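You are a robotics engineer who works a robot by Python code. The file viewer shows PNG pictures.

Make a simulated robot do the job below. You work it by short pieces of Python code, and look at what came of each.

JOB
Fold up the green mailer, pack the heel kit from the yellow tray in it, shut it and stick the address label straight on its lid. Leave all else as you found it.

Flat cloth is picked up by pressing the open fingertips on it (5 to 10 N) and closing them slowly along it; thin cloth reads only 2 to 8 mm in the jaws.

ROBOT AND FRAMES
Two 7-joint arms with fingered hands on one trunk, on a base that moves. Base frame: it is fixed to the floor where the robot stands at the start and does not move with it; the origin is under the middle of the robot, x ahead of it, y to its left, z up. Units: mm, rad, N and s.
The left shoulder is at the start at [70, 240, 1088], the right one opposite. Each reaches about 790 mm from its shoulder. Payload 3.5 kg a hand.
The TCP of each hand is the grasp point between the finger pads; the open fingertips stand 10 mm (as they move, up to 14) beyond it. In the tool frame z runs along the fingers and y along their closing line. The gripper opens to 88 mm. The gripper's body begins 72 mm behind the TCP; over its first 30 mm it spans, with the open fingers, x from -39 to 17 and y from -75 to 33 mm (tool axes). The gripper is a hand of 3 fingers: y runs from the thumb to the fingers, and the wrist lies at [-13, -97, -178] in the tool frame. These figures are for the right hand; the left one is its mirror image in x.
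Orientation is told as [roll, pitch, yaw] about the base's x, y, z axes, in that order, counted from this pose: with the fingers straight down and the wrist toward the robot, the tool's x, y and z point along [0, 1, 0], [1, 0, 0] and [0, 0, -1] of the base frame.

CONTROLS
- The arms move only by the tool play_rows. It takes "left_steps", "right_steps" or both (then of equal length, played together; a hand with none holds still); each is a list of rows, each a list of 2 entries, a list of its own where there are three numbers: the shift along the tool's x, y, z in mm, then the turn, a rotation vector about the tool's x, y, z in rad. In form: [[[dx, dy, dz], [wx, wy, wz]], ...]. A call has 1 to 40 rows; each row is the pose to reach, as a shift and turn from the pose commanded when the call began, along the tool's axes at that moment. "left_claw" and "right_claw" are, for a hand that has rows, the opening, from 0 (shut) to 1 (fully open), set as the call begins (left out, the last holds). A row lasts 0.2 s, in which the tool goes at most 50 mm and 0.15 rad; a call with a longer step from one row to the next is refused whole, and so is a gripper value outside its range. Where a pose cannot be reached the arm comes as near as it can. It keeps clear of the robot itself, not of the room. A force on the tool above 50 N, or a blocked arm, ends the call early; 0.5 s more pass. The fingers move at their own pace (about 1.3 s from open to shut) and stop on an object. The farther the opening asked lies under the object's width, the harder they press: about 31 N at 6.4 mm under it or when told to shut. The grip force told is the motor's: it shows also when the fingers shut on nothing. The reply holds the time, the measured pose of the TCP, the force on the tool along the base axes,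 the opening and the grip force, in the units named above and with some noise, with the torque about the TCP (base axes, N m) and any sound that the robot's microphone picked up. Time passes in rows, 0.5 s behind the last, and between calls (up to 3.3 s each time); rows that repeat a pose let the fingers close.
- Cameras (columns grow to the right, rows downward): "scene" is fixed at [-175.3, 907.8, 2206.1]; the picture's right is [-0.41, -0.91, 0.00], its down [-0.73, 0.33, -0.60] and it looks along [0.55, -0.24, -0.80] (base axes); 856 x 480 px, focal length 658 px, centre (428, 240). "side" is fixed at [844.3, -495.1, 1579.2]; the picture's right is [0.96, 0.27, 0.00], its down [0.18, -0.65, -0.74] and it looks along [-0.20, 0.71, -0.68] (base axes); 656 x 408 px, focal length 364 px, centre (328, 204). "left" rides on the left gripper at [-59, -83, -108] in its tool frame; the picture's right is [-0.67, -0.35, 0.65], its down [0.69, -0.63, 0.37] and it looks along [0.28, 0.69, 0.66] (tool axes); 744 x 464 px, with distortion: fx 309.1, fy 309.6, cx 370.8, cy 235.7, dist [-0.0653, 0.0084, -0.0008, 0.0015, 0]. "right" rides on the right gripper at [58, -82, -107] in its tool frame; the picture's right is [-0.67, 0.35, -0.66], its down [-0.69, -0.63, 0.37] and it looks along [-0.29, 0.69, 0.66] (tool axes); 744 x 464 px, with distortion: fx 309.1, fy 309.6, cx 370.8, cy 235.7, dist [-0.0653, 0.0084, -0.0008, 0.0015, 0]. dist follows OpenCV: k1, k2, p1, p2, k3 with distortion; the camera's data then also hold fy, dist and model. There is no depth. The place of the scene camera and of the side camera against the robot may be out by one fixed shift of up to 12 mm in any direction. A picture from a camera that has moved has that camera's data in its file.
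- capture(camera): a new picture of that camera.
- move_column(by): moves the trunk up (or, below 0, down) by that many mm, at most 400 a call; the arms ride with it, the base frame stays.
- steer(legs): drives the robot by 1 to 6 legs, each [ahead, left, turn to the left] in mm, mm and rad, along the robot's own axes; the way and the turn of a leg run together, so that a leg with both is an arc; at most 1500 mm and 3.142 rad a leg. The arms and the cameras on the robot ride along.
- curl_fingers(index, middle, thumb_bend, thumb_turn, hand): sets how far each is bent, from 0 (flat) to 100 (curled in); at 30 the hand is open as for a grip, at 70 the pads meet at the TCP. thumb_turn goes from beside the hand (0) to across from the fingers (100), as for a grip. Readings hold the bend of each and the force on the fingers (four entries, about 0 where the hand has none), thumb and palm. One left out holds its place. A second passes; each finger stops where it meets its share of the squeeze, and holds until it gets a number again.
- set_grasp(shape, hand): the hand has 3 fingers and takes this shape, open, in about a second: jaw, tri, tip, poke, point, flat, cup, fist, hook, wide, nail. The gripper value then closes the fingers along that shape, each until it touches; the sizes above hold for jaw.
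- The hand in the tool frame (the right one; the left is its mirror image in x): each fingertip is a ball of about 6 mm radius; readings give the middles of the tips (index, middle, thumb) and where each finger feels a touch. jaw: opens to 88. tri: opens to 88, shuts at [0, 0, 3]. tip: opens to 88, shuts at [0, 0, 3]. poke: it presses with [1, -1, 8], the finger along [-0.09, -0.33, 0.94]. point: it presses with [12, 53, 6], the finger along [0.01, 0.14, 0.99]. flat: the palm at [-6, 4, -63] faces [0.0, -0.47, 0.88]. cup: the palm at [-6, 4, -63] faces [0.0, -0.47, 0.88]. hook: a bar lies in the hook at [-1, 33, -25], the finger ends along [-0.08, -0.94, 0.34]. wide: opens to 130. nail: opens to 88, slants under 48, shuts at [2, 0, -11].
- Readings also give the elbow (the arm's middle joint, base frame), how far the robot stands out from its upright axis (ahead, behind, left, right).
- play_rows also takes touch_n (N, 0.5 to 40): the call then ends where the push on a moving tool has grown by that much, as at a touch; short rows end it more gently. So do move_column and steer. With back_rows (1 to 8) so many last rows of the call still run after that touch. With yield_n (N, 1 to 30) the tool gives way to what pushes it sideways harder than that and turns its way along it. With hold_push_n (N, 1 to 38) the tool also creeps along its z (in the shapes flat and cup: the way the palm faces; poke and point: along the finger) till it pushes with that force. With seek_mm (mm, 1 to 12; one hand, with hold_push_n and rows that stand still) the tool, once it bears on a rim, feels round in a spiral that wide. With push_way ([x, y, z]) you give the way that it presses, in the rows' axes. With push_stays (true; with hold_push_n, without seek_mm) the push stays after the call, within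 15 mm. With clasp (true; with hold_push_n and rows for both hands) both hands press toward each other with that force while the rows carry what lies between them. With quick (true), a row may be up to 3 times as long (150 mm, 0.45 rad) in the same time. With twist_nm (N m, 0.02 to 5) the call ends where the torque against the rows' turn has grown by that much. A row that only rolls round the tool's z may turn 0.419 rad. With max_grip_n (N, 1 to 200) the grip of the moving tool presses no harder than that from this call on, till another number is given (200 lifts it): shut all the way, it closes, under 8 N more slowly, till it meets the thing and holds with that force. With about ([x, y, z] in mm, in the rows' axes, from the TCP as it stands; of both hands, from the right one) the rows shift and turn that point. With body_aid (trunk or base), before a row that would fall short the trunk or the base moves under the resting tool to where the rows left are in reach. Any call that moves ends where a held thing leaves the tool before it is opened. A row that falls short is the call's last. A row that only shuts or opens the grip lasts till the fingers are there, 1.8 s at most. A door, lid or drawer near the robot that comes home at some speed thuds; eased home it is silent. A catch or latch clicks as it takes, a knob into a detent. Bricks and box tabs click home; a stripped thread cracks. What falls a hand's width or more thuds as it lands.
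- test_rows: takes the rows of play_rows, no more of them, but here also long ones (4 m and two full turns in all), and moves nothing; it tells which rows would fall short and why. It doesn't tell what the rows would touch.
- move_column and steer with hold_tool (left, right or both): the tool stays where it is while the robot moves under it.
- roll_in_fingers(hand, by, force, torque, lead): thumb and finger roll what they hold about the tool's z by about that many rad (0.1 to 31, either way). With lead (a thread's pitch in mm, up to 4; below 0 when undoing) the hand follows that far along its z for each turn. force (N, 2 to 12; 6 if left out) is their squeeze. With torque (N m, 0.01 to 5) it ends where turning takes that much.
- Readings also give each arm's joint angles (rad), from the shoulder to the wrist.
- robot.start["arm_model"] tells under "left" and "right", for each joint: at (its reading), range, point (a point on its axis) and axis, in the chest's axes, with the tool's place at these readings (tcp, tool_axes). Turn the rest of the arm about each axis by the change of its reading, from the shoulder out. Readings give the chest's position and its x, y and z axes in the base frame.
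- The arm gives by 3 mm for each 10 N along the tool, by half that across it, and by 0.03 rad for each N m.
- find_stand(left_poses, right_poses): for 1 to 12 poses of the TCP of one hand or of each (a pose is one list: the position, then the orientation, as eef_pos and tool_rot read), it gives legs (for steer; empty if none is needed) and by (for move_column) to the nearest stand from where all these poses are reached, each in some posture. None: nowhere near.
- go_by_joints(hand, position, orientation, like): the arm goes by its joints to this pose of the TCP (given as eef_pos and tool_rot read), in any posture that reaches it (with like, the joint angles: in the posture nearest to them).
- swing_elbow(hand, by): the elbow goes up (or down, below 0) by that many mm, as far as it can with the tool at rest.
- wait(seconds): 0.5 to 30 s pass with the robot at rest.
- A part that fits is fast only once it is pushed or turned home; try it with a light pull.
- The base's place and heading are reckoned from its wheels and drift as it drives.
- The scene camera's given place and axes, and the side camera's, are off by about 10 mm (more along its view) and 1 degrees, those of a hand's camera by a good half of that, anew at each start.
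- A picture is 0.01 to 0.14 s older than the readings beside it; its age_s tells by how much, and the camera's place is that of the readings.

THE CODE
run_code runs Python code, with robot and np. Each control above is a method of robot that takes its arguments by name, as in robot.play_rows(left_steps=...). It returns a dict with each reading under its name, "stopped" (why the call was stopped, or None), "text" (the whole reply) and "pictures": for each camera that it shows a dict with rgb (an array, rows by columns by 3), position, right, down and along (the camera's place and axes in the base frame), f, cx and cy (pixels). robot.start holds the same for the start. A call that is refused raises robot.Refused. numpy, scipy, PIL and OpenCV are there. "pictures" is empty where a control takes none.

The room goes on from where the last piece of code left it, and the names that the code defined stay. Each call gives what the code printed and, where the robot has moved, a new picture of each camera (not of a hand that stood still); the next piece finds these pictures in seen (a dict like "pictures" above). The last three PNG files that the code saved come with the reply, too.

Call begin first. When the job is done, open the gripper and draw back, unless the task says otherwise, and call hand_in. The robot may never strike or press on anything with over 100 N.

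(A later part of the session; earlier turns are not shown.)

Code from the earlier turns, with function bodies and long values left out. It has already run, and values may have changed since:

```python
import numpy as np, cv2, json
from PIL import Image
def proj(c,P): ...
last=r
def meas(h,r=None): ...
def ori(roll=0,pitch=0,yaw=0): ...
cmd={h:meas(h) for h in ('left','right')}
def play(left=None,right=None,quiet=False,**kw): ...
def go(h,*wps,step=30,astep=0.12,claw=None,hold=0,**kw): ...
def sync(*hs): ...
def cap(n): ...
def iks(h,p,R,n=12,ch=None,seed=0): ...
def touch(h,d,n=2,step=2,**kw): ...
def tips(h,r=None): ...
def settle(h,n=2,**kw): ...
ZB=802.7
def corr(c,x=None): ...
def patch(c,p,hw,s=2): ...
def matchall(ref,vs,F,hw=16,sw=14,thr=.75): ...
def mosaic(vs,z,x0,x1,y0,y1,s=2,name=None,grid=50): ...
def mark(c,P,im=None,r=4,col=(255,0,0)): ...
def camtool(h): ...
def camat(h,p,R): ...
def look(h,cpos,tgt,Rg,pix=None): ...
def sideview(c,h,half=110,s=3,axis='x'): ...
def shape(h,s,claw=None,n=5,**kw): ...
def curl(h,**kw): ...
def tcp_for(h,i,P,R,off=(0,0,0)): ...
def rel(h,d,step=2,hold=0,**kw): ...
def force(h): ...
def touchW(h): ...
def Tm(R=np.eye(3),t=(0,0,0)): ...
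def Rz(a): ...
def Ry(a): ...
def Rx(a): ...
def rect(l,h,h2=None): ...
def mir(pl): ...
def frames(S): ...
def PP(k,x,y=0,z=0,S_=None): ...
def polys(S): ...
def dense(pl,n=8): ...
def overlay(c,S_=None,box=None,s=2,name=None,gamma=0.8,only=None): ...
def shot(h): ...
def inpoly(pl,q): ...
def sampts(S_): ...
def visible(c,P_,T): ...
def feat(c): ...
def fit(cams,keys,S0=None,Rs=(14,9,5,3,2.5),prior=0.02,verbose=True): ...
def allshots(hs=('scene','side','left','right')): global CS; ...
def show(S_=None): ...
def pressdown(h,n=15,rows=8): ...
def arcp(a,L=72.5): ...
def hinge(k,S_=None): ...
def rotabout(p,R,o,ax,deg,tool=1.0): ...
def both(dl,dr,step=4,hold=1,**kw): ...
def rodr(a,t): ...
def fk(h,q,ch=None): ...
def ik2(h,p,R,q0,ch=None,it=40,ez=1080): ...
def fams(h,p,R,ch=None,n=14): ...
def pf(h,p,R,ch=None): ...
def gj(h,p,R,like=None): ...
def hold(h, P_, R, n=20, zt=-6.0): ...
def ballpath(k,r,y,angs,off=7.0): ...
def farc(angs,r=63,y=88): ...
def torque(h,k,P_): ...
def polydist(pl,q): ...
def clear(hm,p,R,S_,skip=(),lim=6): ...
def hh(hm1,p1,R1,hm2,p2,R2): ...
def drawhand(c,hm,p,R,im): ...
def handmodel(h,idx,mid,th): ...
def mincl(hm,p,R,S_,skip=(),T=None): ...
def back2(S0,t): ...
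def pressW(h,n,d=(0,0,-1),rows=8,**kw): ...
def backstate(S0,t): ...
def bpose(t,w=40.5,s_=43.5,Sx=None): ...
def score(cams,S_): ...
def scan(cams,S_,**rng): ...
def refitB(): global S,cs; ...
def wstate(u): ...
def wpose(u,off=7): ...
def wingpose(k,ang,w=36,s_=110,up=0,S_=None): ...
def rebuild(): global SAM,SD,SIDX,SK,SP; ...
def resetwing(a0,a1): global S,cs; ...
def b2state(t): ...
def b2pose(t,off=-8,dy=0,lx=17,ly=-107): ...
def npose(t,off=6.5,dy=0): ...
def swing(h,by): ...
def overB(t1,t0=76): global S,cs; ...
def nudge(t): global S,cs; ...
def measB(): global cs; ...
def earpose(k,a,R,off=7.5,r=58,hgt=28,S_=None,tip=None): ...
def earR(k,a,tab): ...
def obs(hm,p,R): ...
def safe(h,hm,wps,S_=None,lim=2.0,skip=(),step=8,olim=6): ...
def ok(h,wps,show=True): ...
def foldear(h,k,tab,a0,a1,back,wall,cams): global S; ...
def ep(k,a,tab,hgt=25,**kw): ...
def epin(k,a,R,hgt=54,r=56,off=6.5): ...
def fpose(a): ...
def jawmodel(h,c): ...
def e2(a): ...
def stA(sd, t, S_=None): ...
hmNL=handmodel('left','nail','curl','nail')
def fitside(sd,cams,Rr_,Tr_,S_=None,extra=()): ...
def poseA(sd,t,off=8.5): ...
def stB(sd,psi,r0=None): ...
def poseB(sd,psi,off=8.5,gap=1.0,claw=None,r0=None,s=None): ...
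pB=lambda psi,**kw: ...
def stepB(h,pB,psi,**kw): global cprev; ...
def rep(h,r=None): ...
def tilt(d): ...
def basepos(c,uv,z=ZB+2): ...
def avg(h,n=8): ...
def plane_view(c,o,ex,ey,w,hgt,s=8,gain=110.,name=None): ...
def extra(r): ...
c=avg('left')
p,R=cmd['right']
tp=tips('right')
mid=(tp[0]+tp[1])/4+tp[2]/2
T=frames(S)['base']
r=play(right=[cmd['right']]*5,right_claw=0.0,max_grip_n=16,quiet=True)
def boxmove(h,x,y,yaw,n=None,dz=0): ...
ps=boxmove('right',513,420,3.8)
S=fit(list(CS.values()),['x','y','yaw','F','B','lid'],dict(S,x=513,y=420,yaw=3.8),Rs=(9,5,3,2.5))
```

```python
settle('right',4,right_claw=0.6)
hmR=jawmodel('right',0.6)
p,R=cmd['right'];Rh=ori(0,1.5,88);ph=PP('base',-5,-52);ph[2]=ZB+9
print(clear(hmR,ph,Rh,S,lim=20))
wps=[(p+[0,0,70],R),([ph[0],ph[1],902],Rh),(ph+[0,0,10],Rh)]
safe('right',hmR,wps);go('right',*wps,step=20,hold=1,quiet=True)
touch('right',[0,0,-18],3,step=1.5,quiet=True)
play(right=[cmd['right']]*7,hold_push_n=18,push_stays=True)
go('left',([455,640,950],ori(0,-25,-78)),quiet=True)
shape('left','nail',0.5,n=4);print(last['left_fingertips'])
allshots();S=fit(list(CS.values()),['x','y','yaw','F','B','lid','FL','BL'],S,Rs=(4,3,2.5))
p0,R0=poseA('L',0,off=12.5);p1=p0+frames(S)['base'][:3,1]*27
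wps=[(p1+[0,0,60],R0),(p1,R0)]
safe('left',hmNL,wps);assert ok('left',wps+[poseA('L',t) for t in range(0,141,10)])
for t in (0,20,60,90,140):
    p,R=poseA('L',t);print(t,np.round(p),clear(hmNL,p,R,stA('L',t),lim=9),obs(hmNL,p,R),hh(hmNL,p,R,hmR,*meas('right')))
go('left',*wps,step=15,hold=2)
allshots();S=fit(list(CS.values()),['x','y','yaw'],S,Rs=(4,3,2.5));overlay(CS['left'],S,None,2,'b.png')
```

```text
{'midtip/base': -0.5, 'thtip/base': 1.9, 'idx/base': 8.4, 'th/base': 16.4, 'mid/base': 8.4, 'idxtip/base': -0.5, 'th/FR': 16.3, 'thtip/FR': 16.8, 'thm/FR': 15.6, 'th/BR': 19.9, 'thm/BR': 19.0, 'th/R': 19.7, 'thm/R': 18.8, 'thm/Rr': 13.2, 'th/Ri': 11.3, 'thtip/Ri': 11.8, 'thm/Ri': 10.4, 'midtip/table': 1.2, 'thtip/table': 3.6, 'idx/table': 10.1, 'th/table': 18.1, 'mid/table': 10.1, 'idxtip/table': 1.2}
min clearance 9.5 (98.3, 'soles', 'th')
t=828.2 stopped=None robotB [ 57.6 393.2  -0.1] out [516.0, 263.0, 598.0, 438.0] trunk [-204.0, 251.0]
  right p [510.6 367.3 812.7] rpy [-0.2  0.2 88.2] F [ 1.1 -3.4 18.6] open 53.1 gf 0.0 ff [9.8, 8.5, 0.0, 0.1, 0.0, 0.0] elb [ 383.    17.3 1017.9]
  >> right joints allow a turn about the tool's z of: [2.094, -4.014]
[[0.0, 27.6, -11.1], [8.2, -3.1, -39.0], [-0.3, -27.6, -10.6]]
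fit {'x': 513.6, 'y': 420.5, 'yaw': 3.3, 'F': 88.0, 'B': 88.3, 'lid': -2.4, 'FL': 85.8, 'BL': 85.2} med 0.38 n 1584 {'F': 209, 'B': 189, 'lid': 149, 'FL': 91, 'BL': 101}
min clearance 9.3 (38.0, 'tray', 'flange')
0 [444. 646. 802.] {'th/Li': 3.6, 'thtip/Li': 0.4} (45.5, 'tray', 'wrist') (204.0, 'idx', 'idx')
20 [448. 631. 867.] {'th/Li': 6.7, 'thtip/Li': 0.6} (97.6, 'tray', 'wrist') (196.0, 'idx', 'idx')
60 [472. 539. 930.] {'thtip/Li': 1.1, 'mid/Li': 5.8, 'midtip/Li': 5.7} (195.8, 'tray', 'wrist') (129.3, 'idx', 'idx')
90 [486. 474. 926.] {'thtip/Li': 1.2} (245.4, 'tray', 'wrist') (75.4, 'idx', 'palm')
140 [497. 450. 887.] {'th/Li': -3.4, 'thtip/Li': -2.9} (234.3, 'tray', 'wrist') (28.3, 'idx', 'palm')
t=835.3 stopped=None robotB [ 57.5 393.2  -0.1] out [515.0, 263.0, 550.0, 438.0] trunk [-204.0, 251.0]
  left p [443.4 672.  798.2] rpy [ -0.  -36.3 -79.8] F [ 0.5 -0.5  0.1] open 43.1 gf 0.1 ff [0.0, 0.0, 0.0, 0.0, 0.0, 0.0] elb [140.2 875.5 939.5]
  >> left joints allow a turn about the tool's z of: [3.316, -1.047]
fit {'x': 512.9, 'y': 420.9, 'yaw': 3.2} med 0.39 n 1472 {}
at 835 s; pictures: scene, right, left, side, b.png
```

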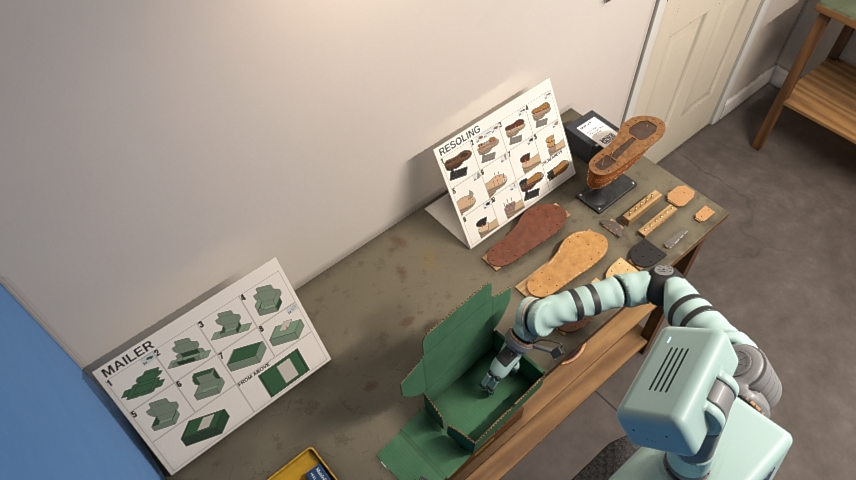

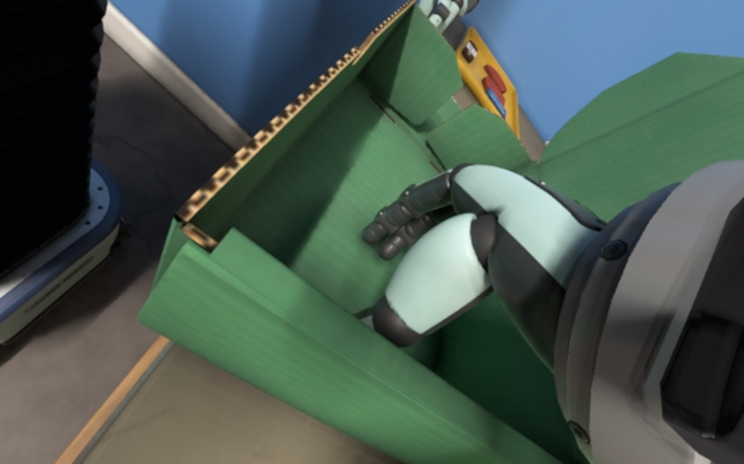

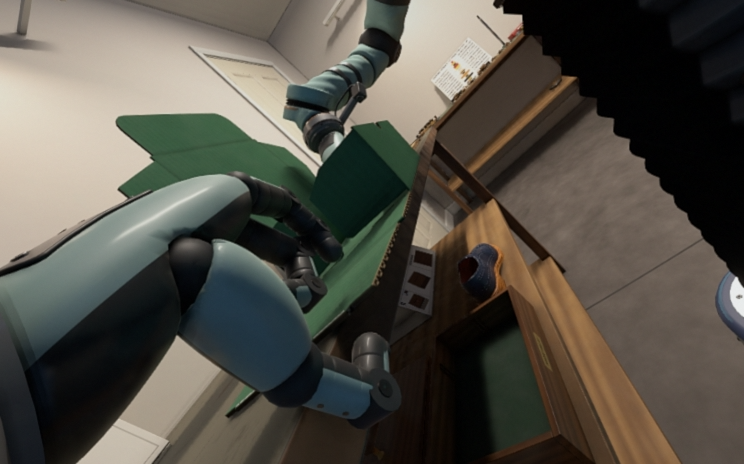

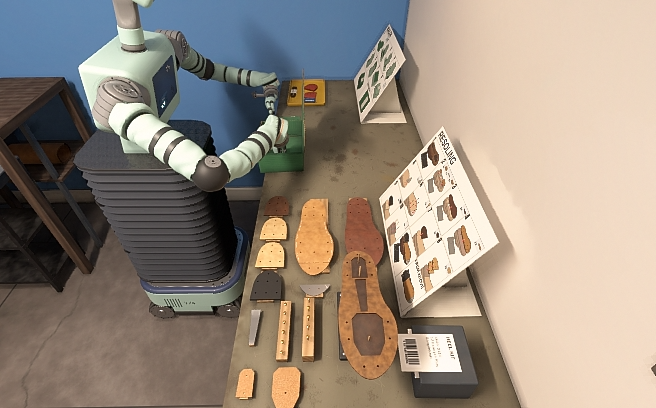

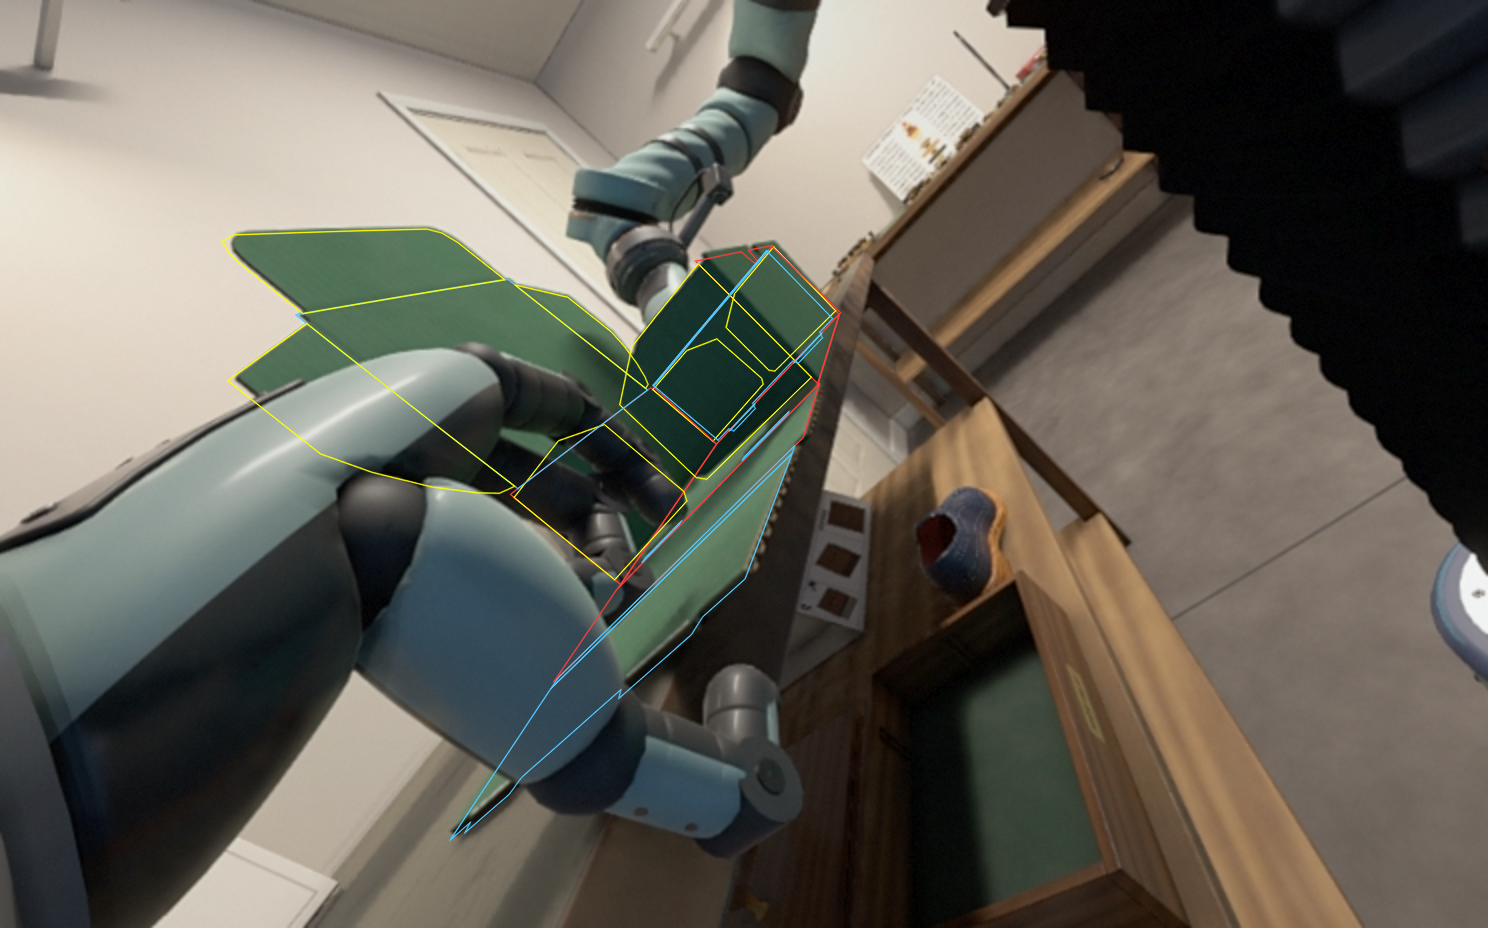

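```python
p,R=cmd['right'];Rq=ori(0,-1.5,88)
play(right=[(p,ori(0,-.5,88)),(p-[0,0,1],Rq)]+[(p-[0,0,1],Rq)]*5,hold_push_n=18,push_stays=True)
go('left',poseA('L',0,off=12.5),step=7,hold=1,quiet=True)
play(left=[poseA('L',t) for t in np.arange(0,25.1,2.5)]+[poseA('L',25)]*2);print(touchW('left'))
assert last['left_finger forces'][4]>0.25
play(left=[poseA('L',t) for t in np.arange(27.5,57.6,2.5)]+[poseA('L',57.5)]*2);print(touchW('left'))
allshots();S2=fitside('L',list(CS.values()),(50,82),(75,105),extra=('x','y','yaw'));show(S2)
```

```text
t=837.3 stopped=None robotB [ 57.5 393.2  -0.1] out [517.0, 263.0, 550.0, 439.0] trunk [-204.0, 251.0]
  right p [510.5 368.  811.8] rpy [-0.1 -0.3 87.9] F [-0.3 -0.8 19.1] open 56.0 gf 13.3 ff [0.0, 6.4, 0.0, 0.0, 13.0, 0.0] elb [ 381.6   18.6 1018.2]
  >> right joints allow a turn about the tool's z of: [2.094, -4.014]
t=842.3 stopped=None robotB [ 57.5 393.2  -0.1] out [517.0, 263.0, 574.0, 438.0] trunk [-204.0, 251.0]
  left p [450.8 622.4 882.2] rpy [  0.2 -32.8 -83.7] F [-0.9 -0.  -0.4] open 44.4 gf 0.1 ff [0.0, 0.1, 0.0, 0.0, 1.0, 0.1] elb [168.4 889.1 971.8]
  >> left joints allow a turn about the tool's z of: [1.047, -0.873]
[None, None, [446.3, 649.2, 879.5]]
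t=845.4 stopped=None robotB [ 57.5 393.2  -0.1] out [517.0, 263.0, 566.0, 438.0] trunk [-204.0, 251.0]
  left p [470.8 545.8 930.9] rpy [  0.  -27.9 -87. ] F [-0.2  1.3 -0.6] open 43.4 gf 0.2 ff [0.0, 0.0, 0.1, 0.0, 1.0, 0.0] elb [242.  879.7 991.3]
  >> left joints allow a turn about the tool's z of: [1.222, -0.698]
[None, None, [471.7, 569.8, 924.9]]
[(927.8, 74, 1), (916.2, 77, -2), (911.1, 80, -5), (910.4, 74, 4)]
fit {'L': 75.6, 'Lr': -1.2, 'Li': 0.2, 'x': 513.6, 'y': 421.0, 'yaw': 3.2} med 0.44 n 1513 {'L': 119, 'Lr': 79, 'Li': 122}
at 845 s; pictures: scene, right, left, side, a.png, b.png, c.png
```

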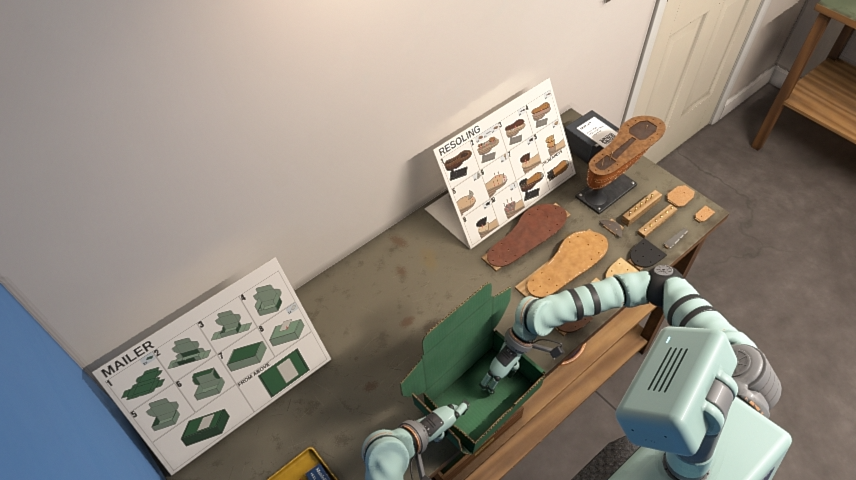

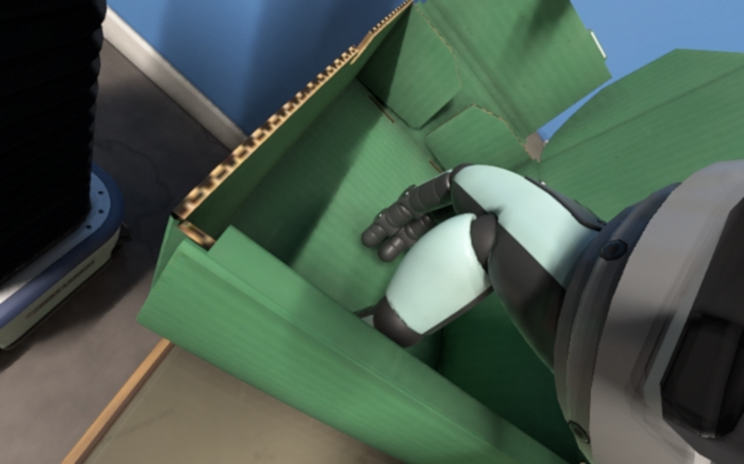

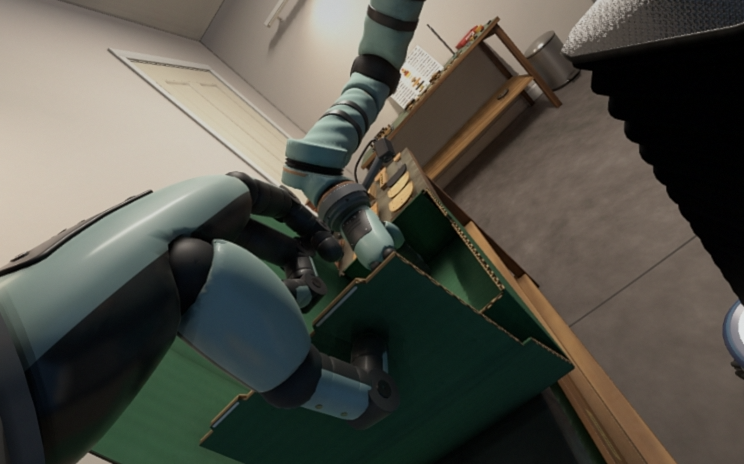

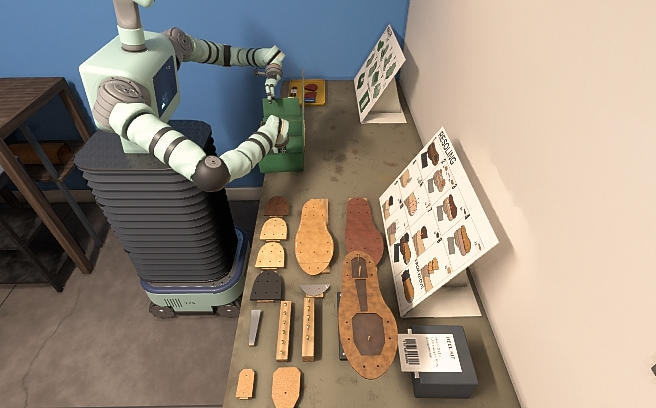

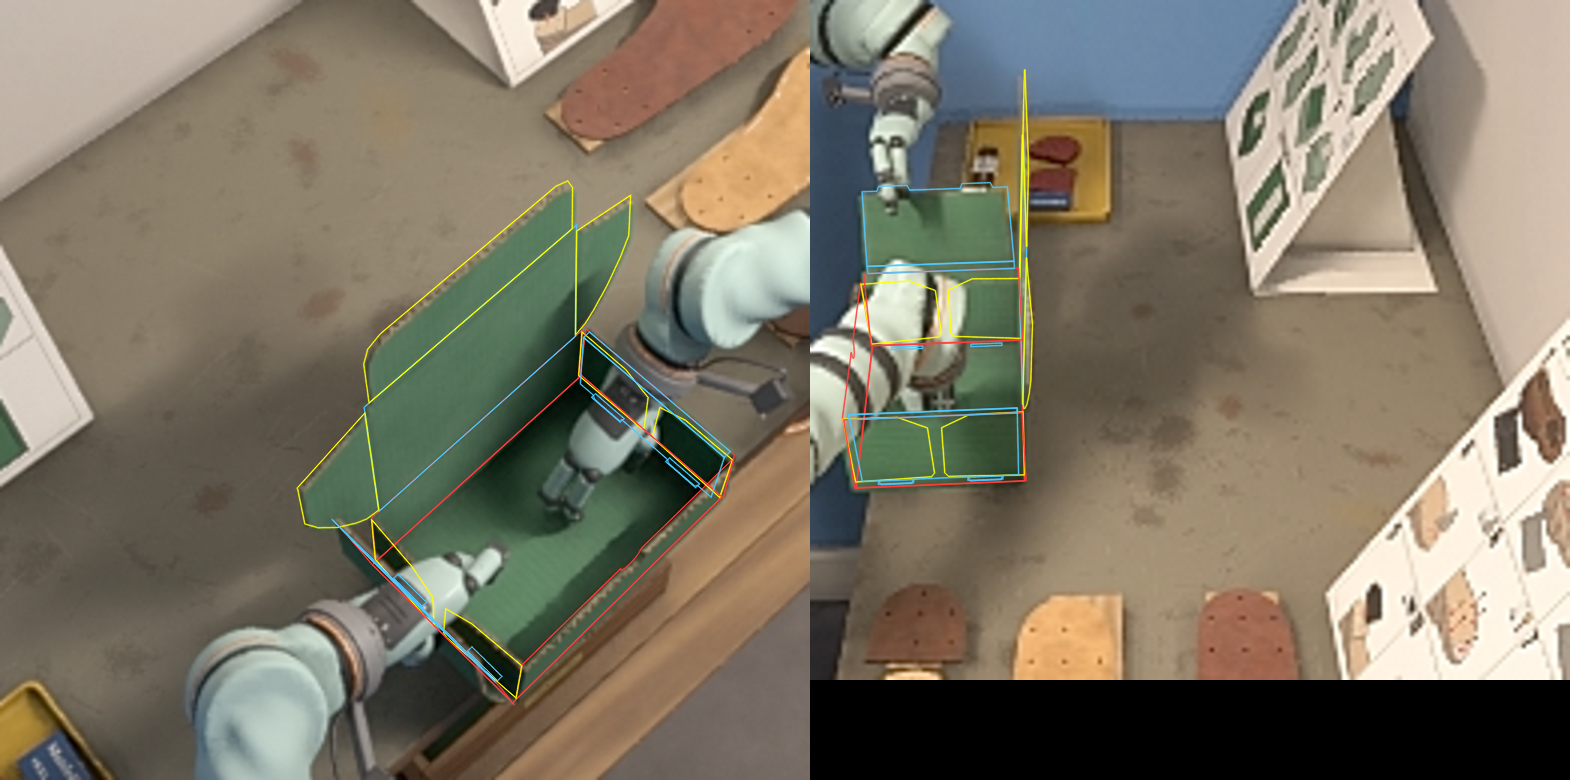

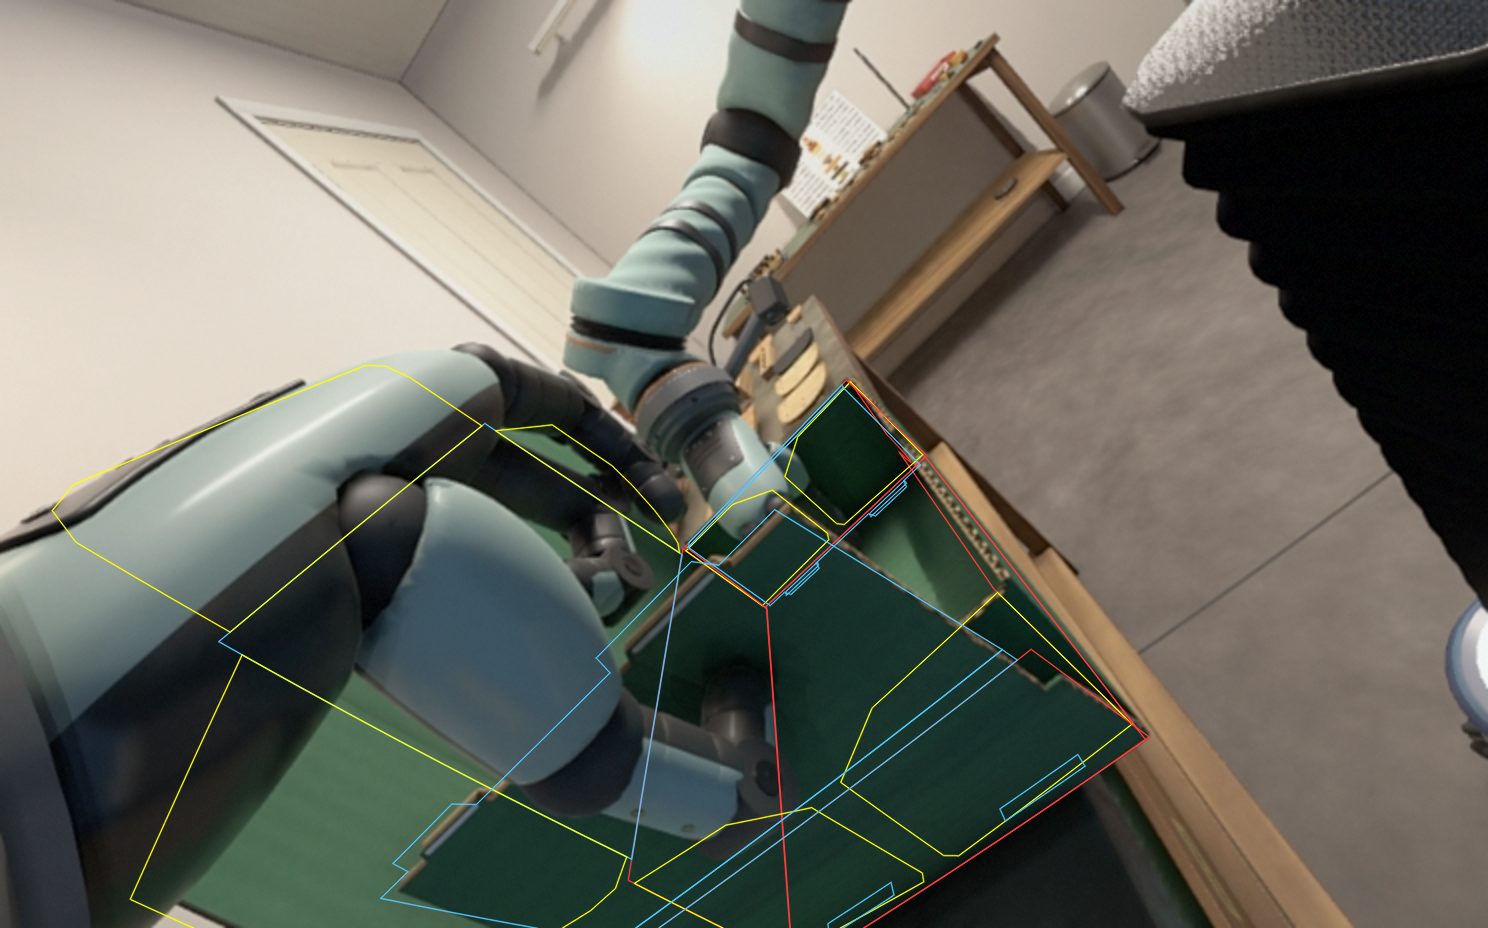

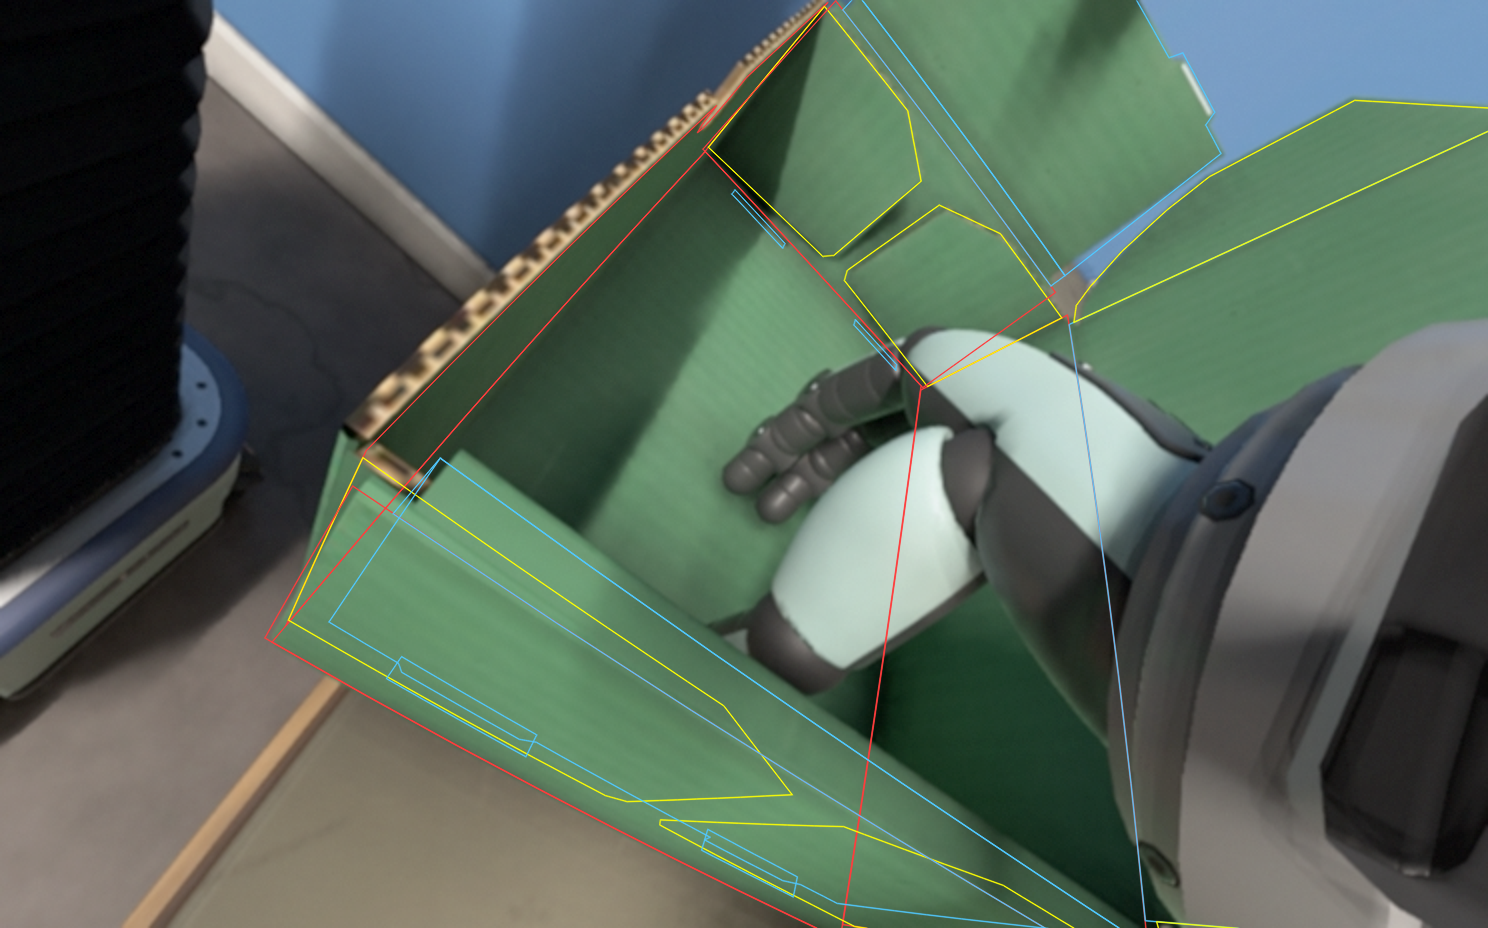

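```python
play(left=[poseA('L',t) for t in np.arange(60,85.1,2.5)]+[poseA('L',85)]*2);assert np.linalg.norm(force('left'))<4
play(left=[poseA('L',t) for t in np.arange(90,120.1,5)]+[poseA('L',120)]*2);assert np.linalg.norm(force('left'))<4
play(left=[poseA('L',t) for t in np.arange(125,140.1,5)]+[poseA('L',140)]*2)
allshots();S2=fitside('L',list(CS.values()),(81,96),(170,200),extra=('F','B'))
play(left=[poseA('L',t) for t in np.arange(135,47,-5)]+[poseA('L',48)]*2);print(touchW('left'))
p,R=cmd['left'];go('left',(p+[0,3,45],R),(p+[20,60,55],R),step=12,quiet=True)
shape('left','jaw',0.75,n=3);print(last['left_fingertips'])
allshots();S2=fitside('L',list(CS.values()),(45,75),(80,125),extra=('F','B','x','y','yaw'));show(S2)
```

```text
t=848.1 stopped=None robotB [ 57.5 393.2  -0.1] out [517.0, 263.0, 534.0, 438.0] trunk [-204.0, 251.0]
  left p [482.6 486.8 931.4] rpy [  0.2 -23.1 -87.1] F [ 0.5  2.3 -0.5] open 43.9 gf 0.0 ff [0.1, 0.0, 0.0, 0.0, 1.8, 0.1] elb [297.7 847.7 997.1]
  >> left joints allow a turn about the tool's z of: [4.014, -2.094]
t=850.1 stopped=None robotB [ 57.5 393.2  -0.1] out [517.0, 263.0, 509.0, 439.0] trunk [-204.0, 251.0]
  left p [495.3 456.6 906.1] rpy [  0.1 -22.3 -86.9] F [-0.5  0.5  1.9] open 43.9 gf 0.1 ff [0.0, 0.0, 0.0, 0.1, 2.0, 0.0] elb [310.6 824.5 980.1]
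  >> left joints allow a turn about the tool's z of: [4.014, -2.094]
t=851.4 stopped=None robotB [ 57.5 393.2  -0.1] out [517.0, 263.0, 503.0, 439.0] trunk [-204.0, 251.0]
  left p [496.3 450.2 891.3] rpy [  0.1 -22.2 -87. ] F [0.4 0.3 1.6] open 43.9 gf 0.1 ff [0.0, 0.0, 0.1, 0.0, 1.7, 0.0] elb [310.1 816.6 967.7]
  >> left joints allow a turn about the tool's z of: [4.014, -2.094]
[(881.4, 93, 83), (878.8, 93, 80), (874.7, 93, 77), (872.4, 93, 86)]
fit {'L': 92.0, 'Lr': 44.3, 'Li': 40.7, 'F': 88.6, 'B': 88.2} med 0.39 n 1349 {'L': 57, 'Lr': 49, 'Li': 129, 'F': 202, 'B': 139}
t=855.7 stopped=None robotB [ 57.6 393.2  -0.1] out [517.0, 263.0, 573.0, 439.0] trunk [-204.0, 251.0]
  left p [463.1 564.7 925.3] rpy [ -0.1 -29.2 -87.2] F [-0.3  0.1  1.3] open 44.2 gf 0.1 ff [0.8, 0.0, 0.0, 0.0, 0.1, 0.0] elb [225.8 886.2 990.4]
  >> left joints allow a turn about the tool's z of: [1.047, -0.698]
[[464.6, 547.2, 942.9], None, None]
[[-5.2, 37.4, 3.1], [8.3, 39.0, 2.8], [0.0, -39.0, 2.8]]
[(925.7, 60, 50), (924.1, 60, 47), (922.4, 60, 44), (917.5, 60, 41)]
fit {'L': 60.9, 'Lr': 24.7, 'Li': 22.5, 'F': 88.4, 'B': 88.5, 'x': 513.7, 'y': 421.2, 'yaw': 3.2} med 0.42 n 1536 {'L': 129, 'Lr': 99, 'Li': 153, 'F': 198, 'B': 134}
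at 861 s; pictures: scene, left, side, a.png, b.png, c.png
```

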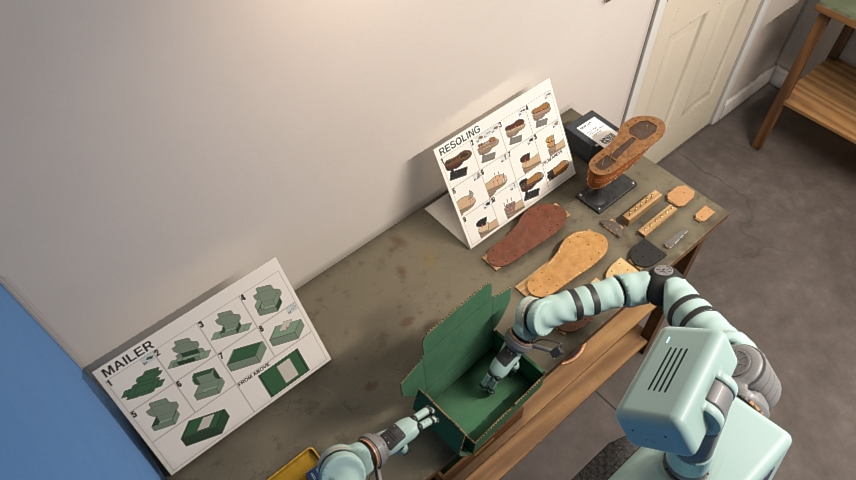

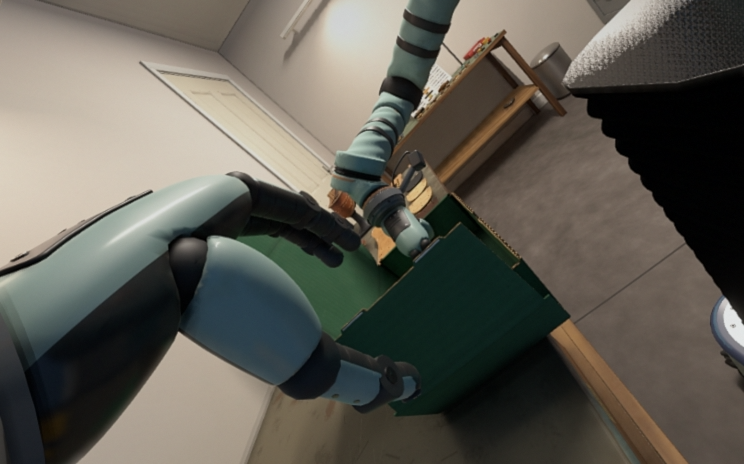

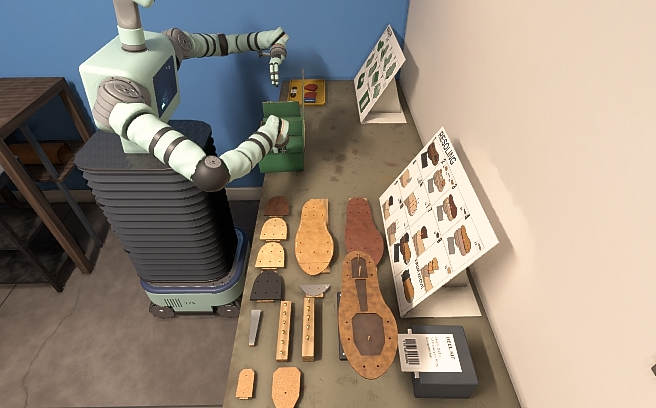

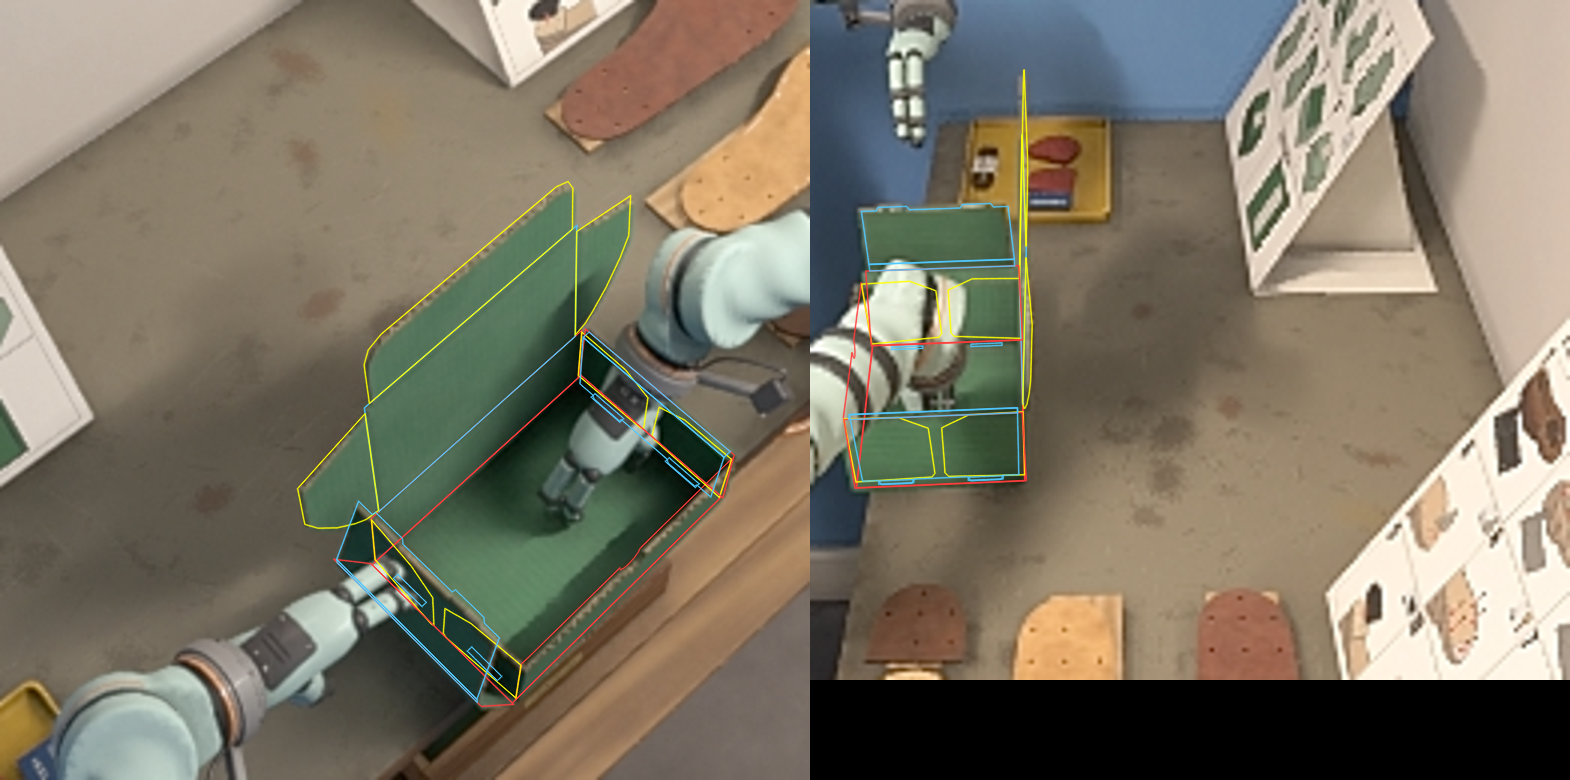

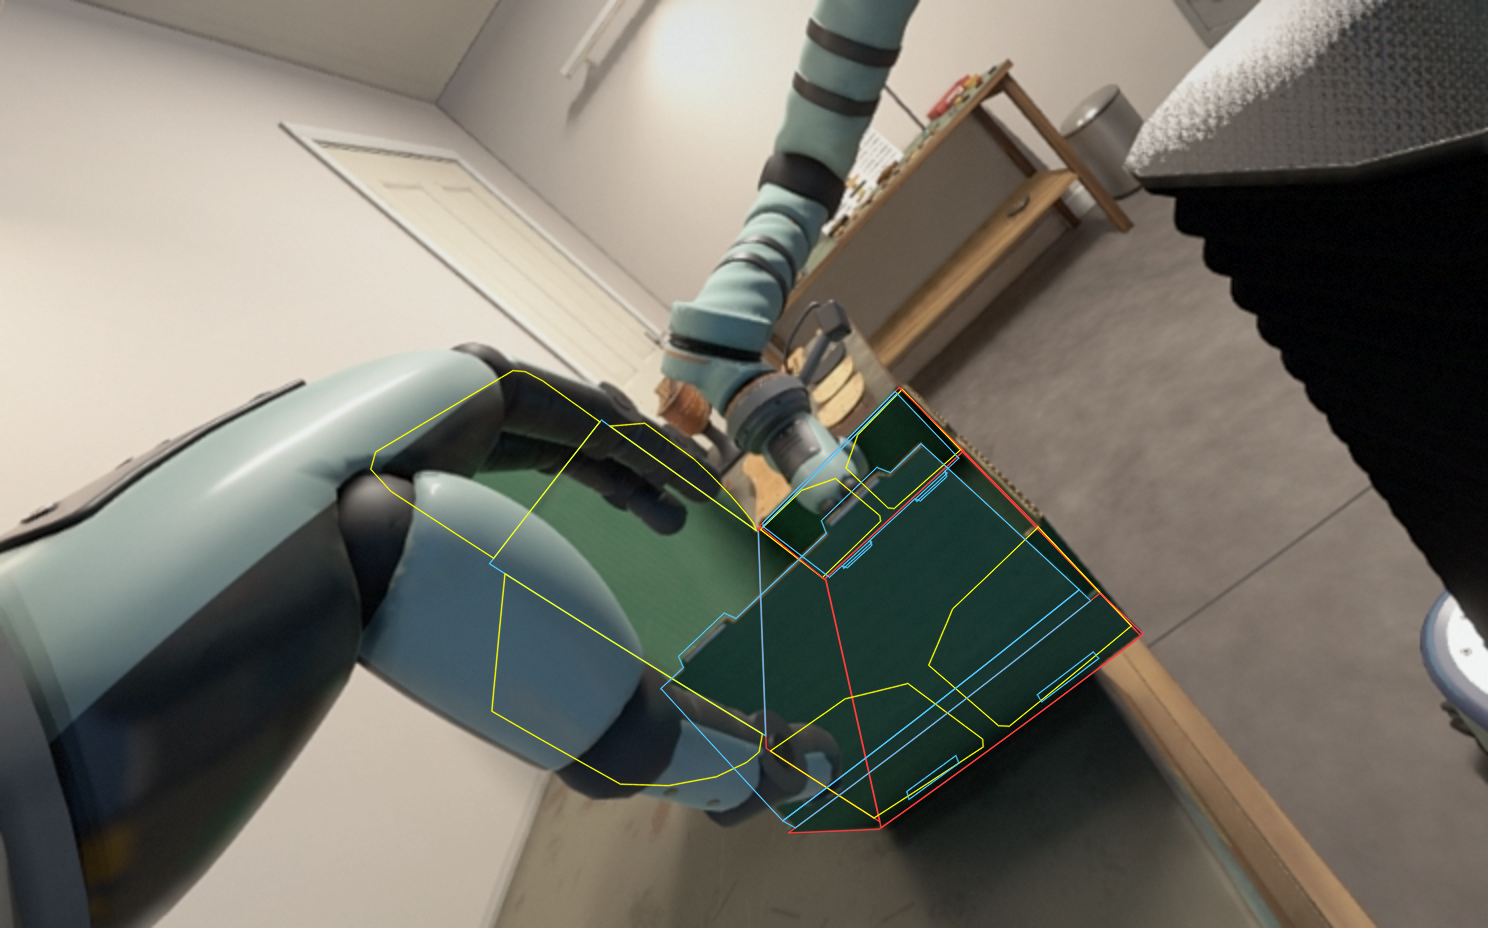

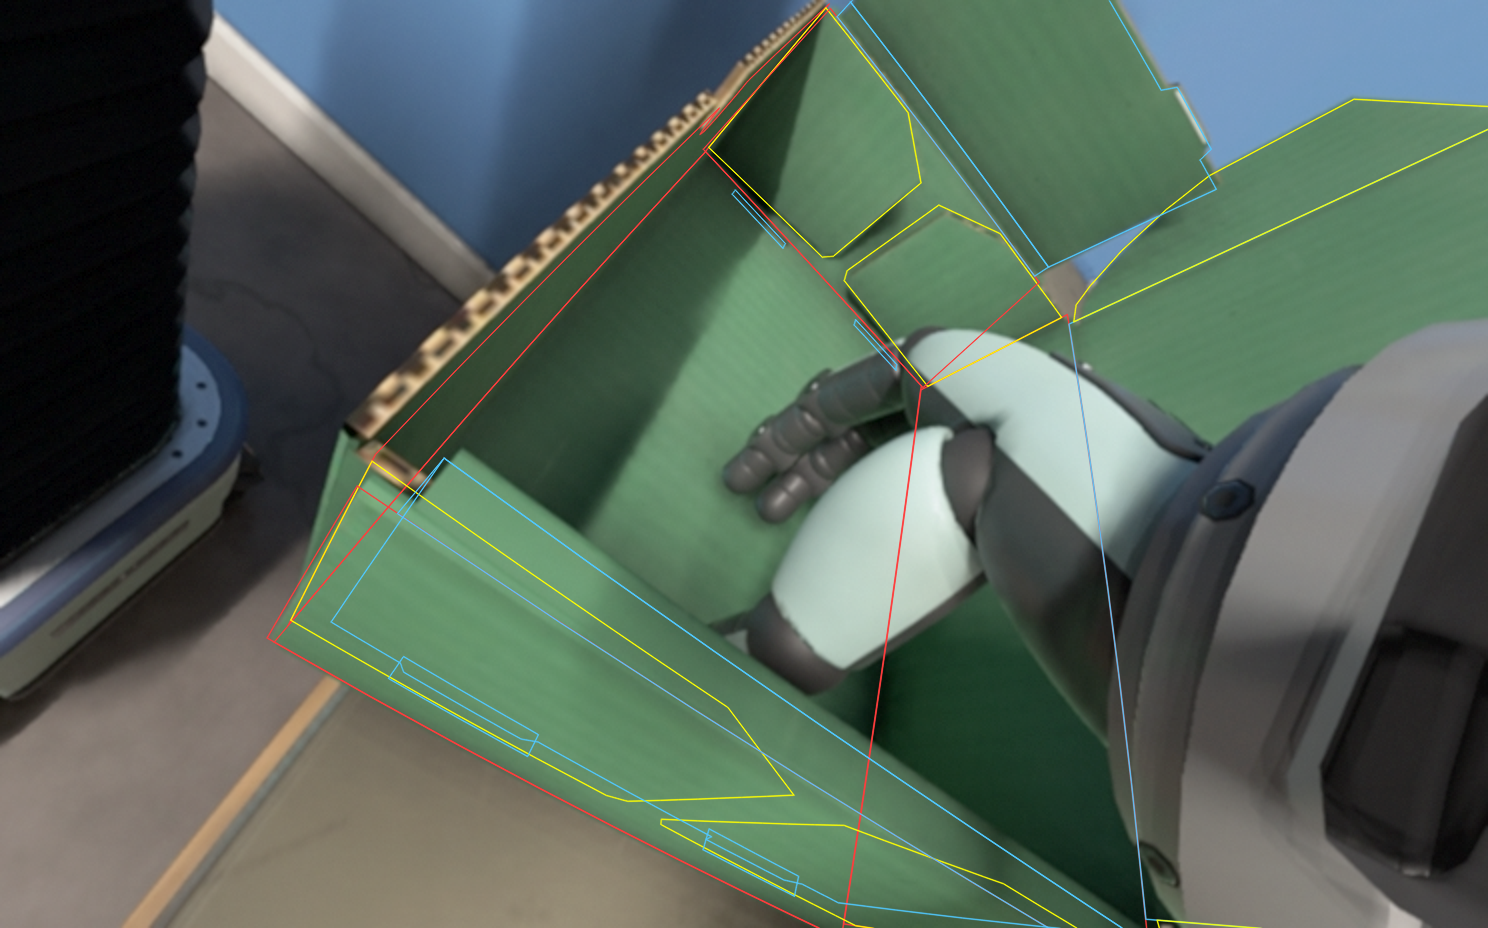

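```python
S=dict(S2,FL=88,BL=88)
r0L=(S['L'],S['L']+S['Lr']+S['Li'])
pB=lambda psi,**kw: poseB('L',psi,r0=r0L,**kw)
for psi in (108,150,180,200,230,270):
    p,R,c=pB(psi);hm=jawmodel('left',c);print(psi,np.round(p),round(c,2),clear(hm,p,R,stB('L',psi,r0L),lim=4),hh(hm,p,R,hmR,*meas('right'))[0])
p,R,c=pB(108,off=22);hm=jawmodel('left',.75)
safe('left',hm,[(p,R)]);assert ok('left',[pB(x)[:2] for x in range(110,271,10)])
go('left',(p,R),pB(108)[:2],step=12,quiet=True)
play(left=[pB(x)[:2] for x in range(110,181,5)]+[pB(180)[:2]]*2,max_grip_n=9)
cprev=0.75
for psi in (190,200,210,220,230,240,250):
    stepB('left',pB,psi)
    if np.linalg.norm(force('left'))>7: break
allshots();S2=fitside('L',list(CS.values()),(78,93),(230,262),extra=('F','B'));overlay(CS['right'],S2,(250,0,600,280),4,'c.png')
```

```text
108 [502. 597. 905.] 0.75 {'midtip/Li': 1.3, 'idxtip/Li': 1.3} 161.6
150 [506. 528. 897.] 0.75 {'midtip/Li': 1.2, 'idxtip/Li': 1.2} 90.7
180 [506. 519. 875.] 0.75 {'midtip/Li': 1.0, 'idxtip/Li': 1.0} 71.2
200 [506. 516. 863.] 0.63 {'thtip/FL': 3.9, 'thtip/L': 2.3, 'midtip/Li': 0.9, 'idxtip/Li': 0.9} 64.4
230 [506. 521. 846.] 0.47 {'thtip/FL': 3.6, 'thtip/L': 2.2, 'midtip/Li': 0.8, 'idxtip/Li': 0.8} 62.7
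270 [505. 535. 833.] 0.15 {'thtip/FL': 3.0, 'thtip/L': 1.6, 'midtip/Li': 0.7, 'idxtip/Li': 0.7} 84.1
min clearance 14.4 (119.6, 'tray', 'wrist')
t=866.8 stopped=None robotB [ 57.5 393.2  -0.1] out [517.0, 263.0, 531.0, 439.0] trunk [-204.0, 251.0]
  left p [506.8 520.4 877. ] rpy [  0.1 -24.3 -86.7] F [-0.5 -0.2  2.3] open 63.8 gf 0.2 ff [0.1, 1.2, 0.0, 0.0, 0.1, 0.1] elb [275.1 844.5 963.6]
  >> left joints allow a turn about the tool's z of: [3.84, -2.269]
190 57.7 F [0.2 0.9 2.3] open 59.1 ff [0.0, 1.2, 0.0, 0.1, 0.0, 0.1] None [] []
200 55.2 F [0.1 0.2 1.7] open 57.7 ff [0.0, 1.4, 0.0, 0.0, 0.0, 0.0] None [] []
210 51.5 F [-0.1 -1.   0.7] open 51.7 ff [0.4, 1.2, 0.0, 0.0, 0.1, 0.0] None [] []
220 46.8 F [ 0.3 -1.5  2.5] open 47.6 ff [0.2, 2.2, 0.1, 0.1, 0.0, 0.0] None [] []
230 41.2 F [ 0.4 -2.6  2. ] open 42.7 ff [0.9, 1.7, 0.0, 0.0, 0.0, 0.0] None [] []
240 35.0 F [ 0.2 -3.5  0.7] open 36.4 ff [1.1, 1.1, 0.0, 0.1, 0.0, 0.1] None [] []
250 28.1 F [-0.7 -0.7 -0.5] open 25.3 ff [2.3, 0.8, 0.0, 0.0, 3.1, 0.0] None [] []
[(864.8, 84, 170), (863.4, 84, 173), (859.0, 84, 176), (858.9, 90, 158)]
fit {'L': 83.3, 'Lr': 80.5, 'Li': 81.5, 'F': 88.2, 'B': 88.5} med 0.38 n 1296 {'L': 44, 'Lr': 62, 'Li': 89, 'F': 195, 'B': 135}
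at 880 s; pictures: scene, left, side, c.png
```

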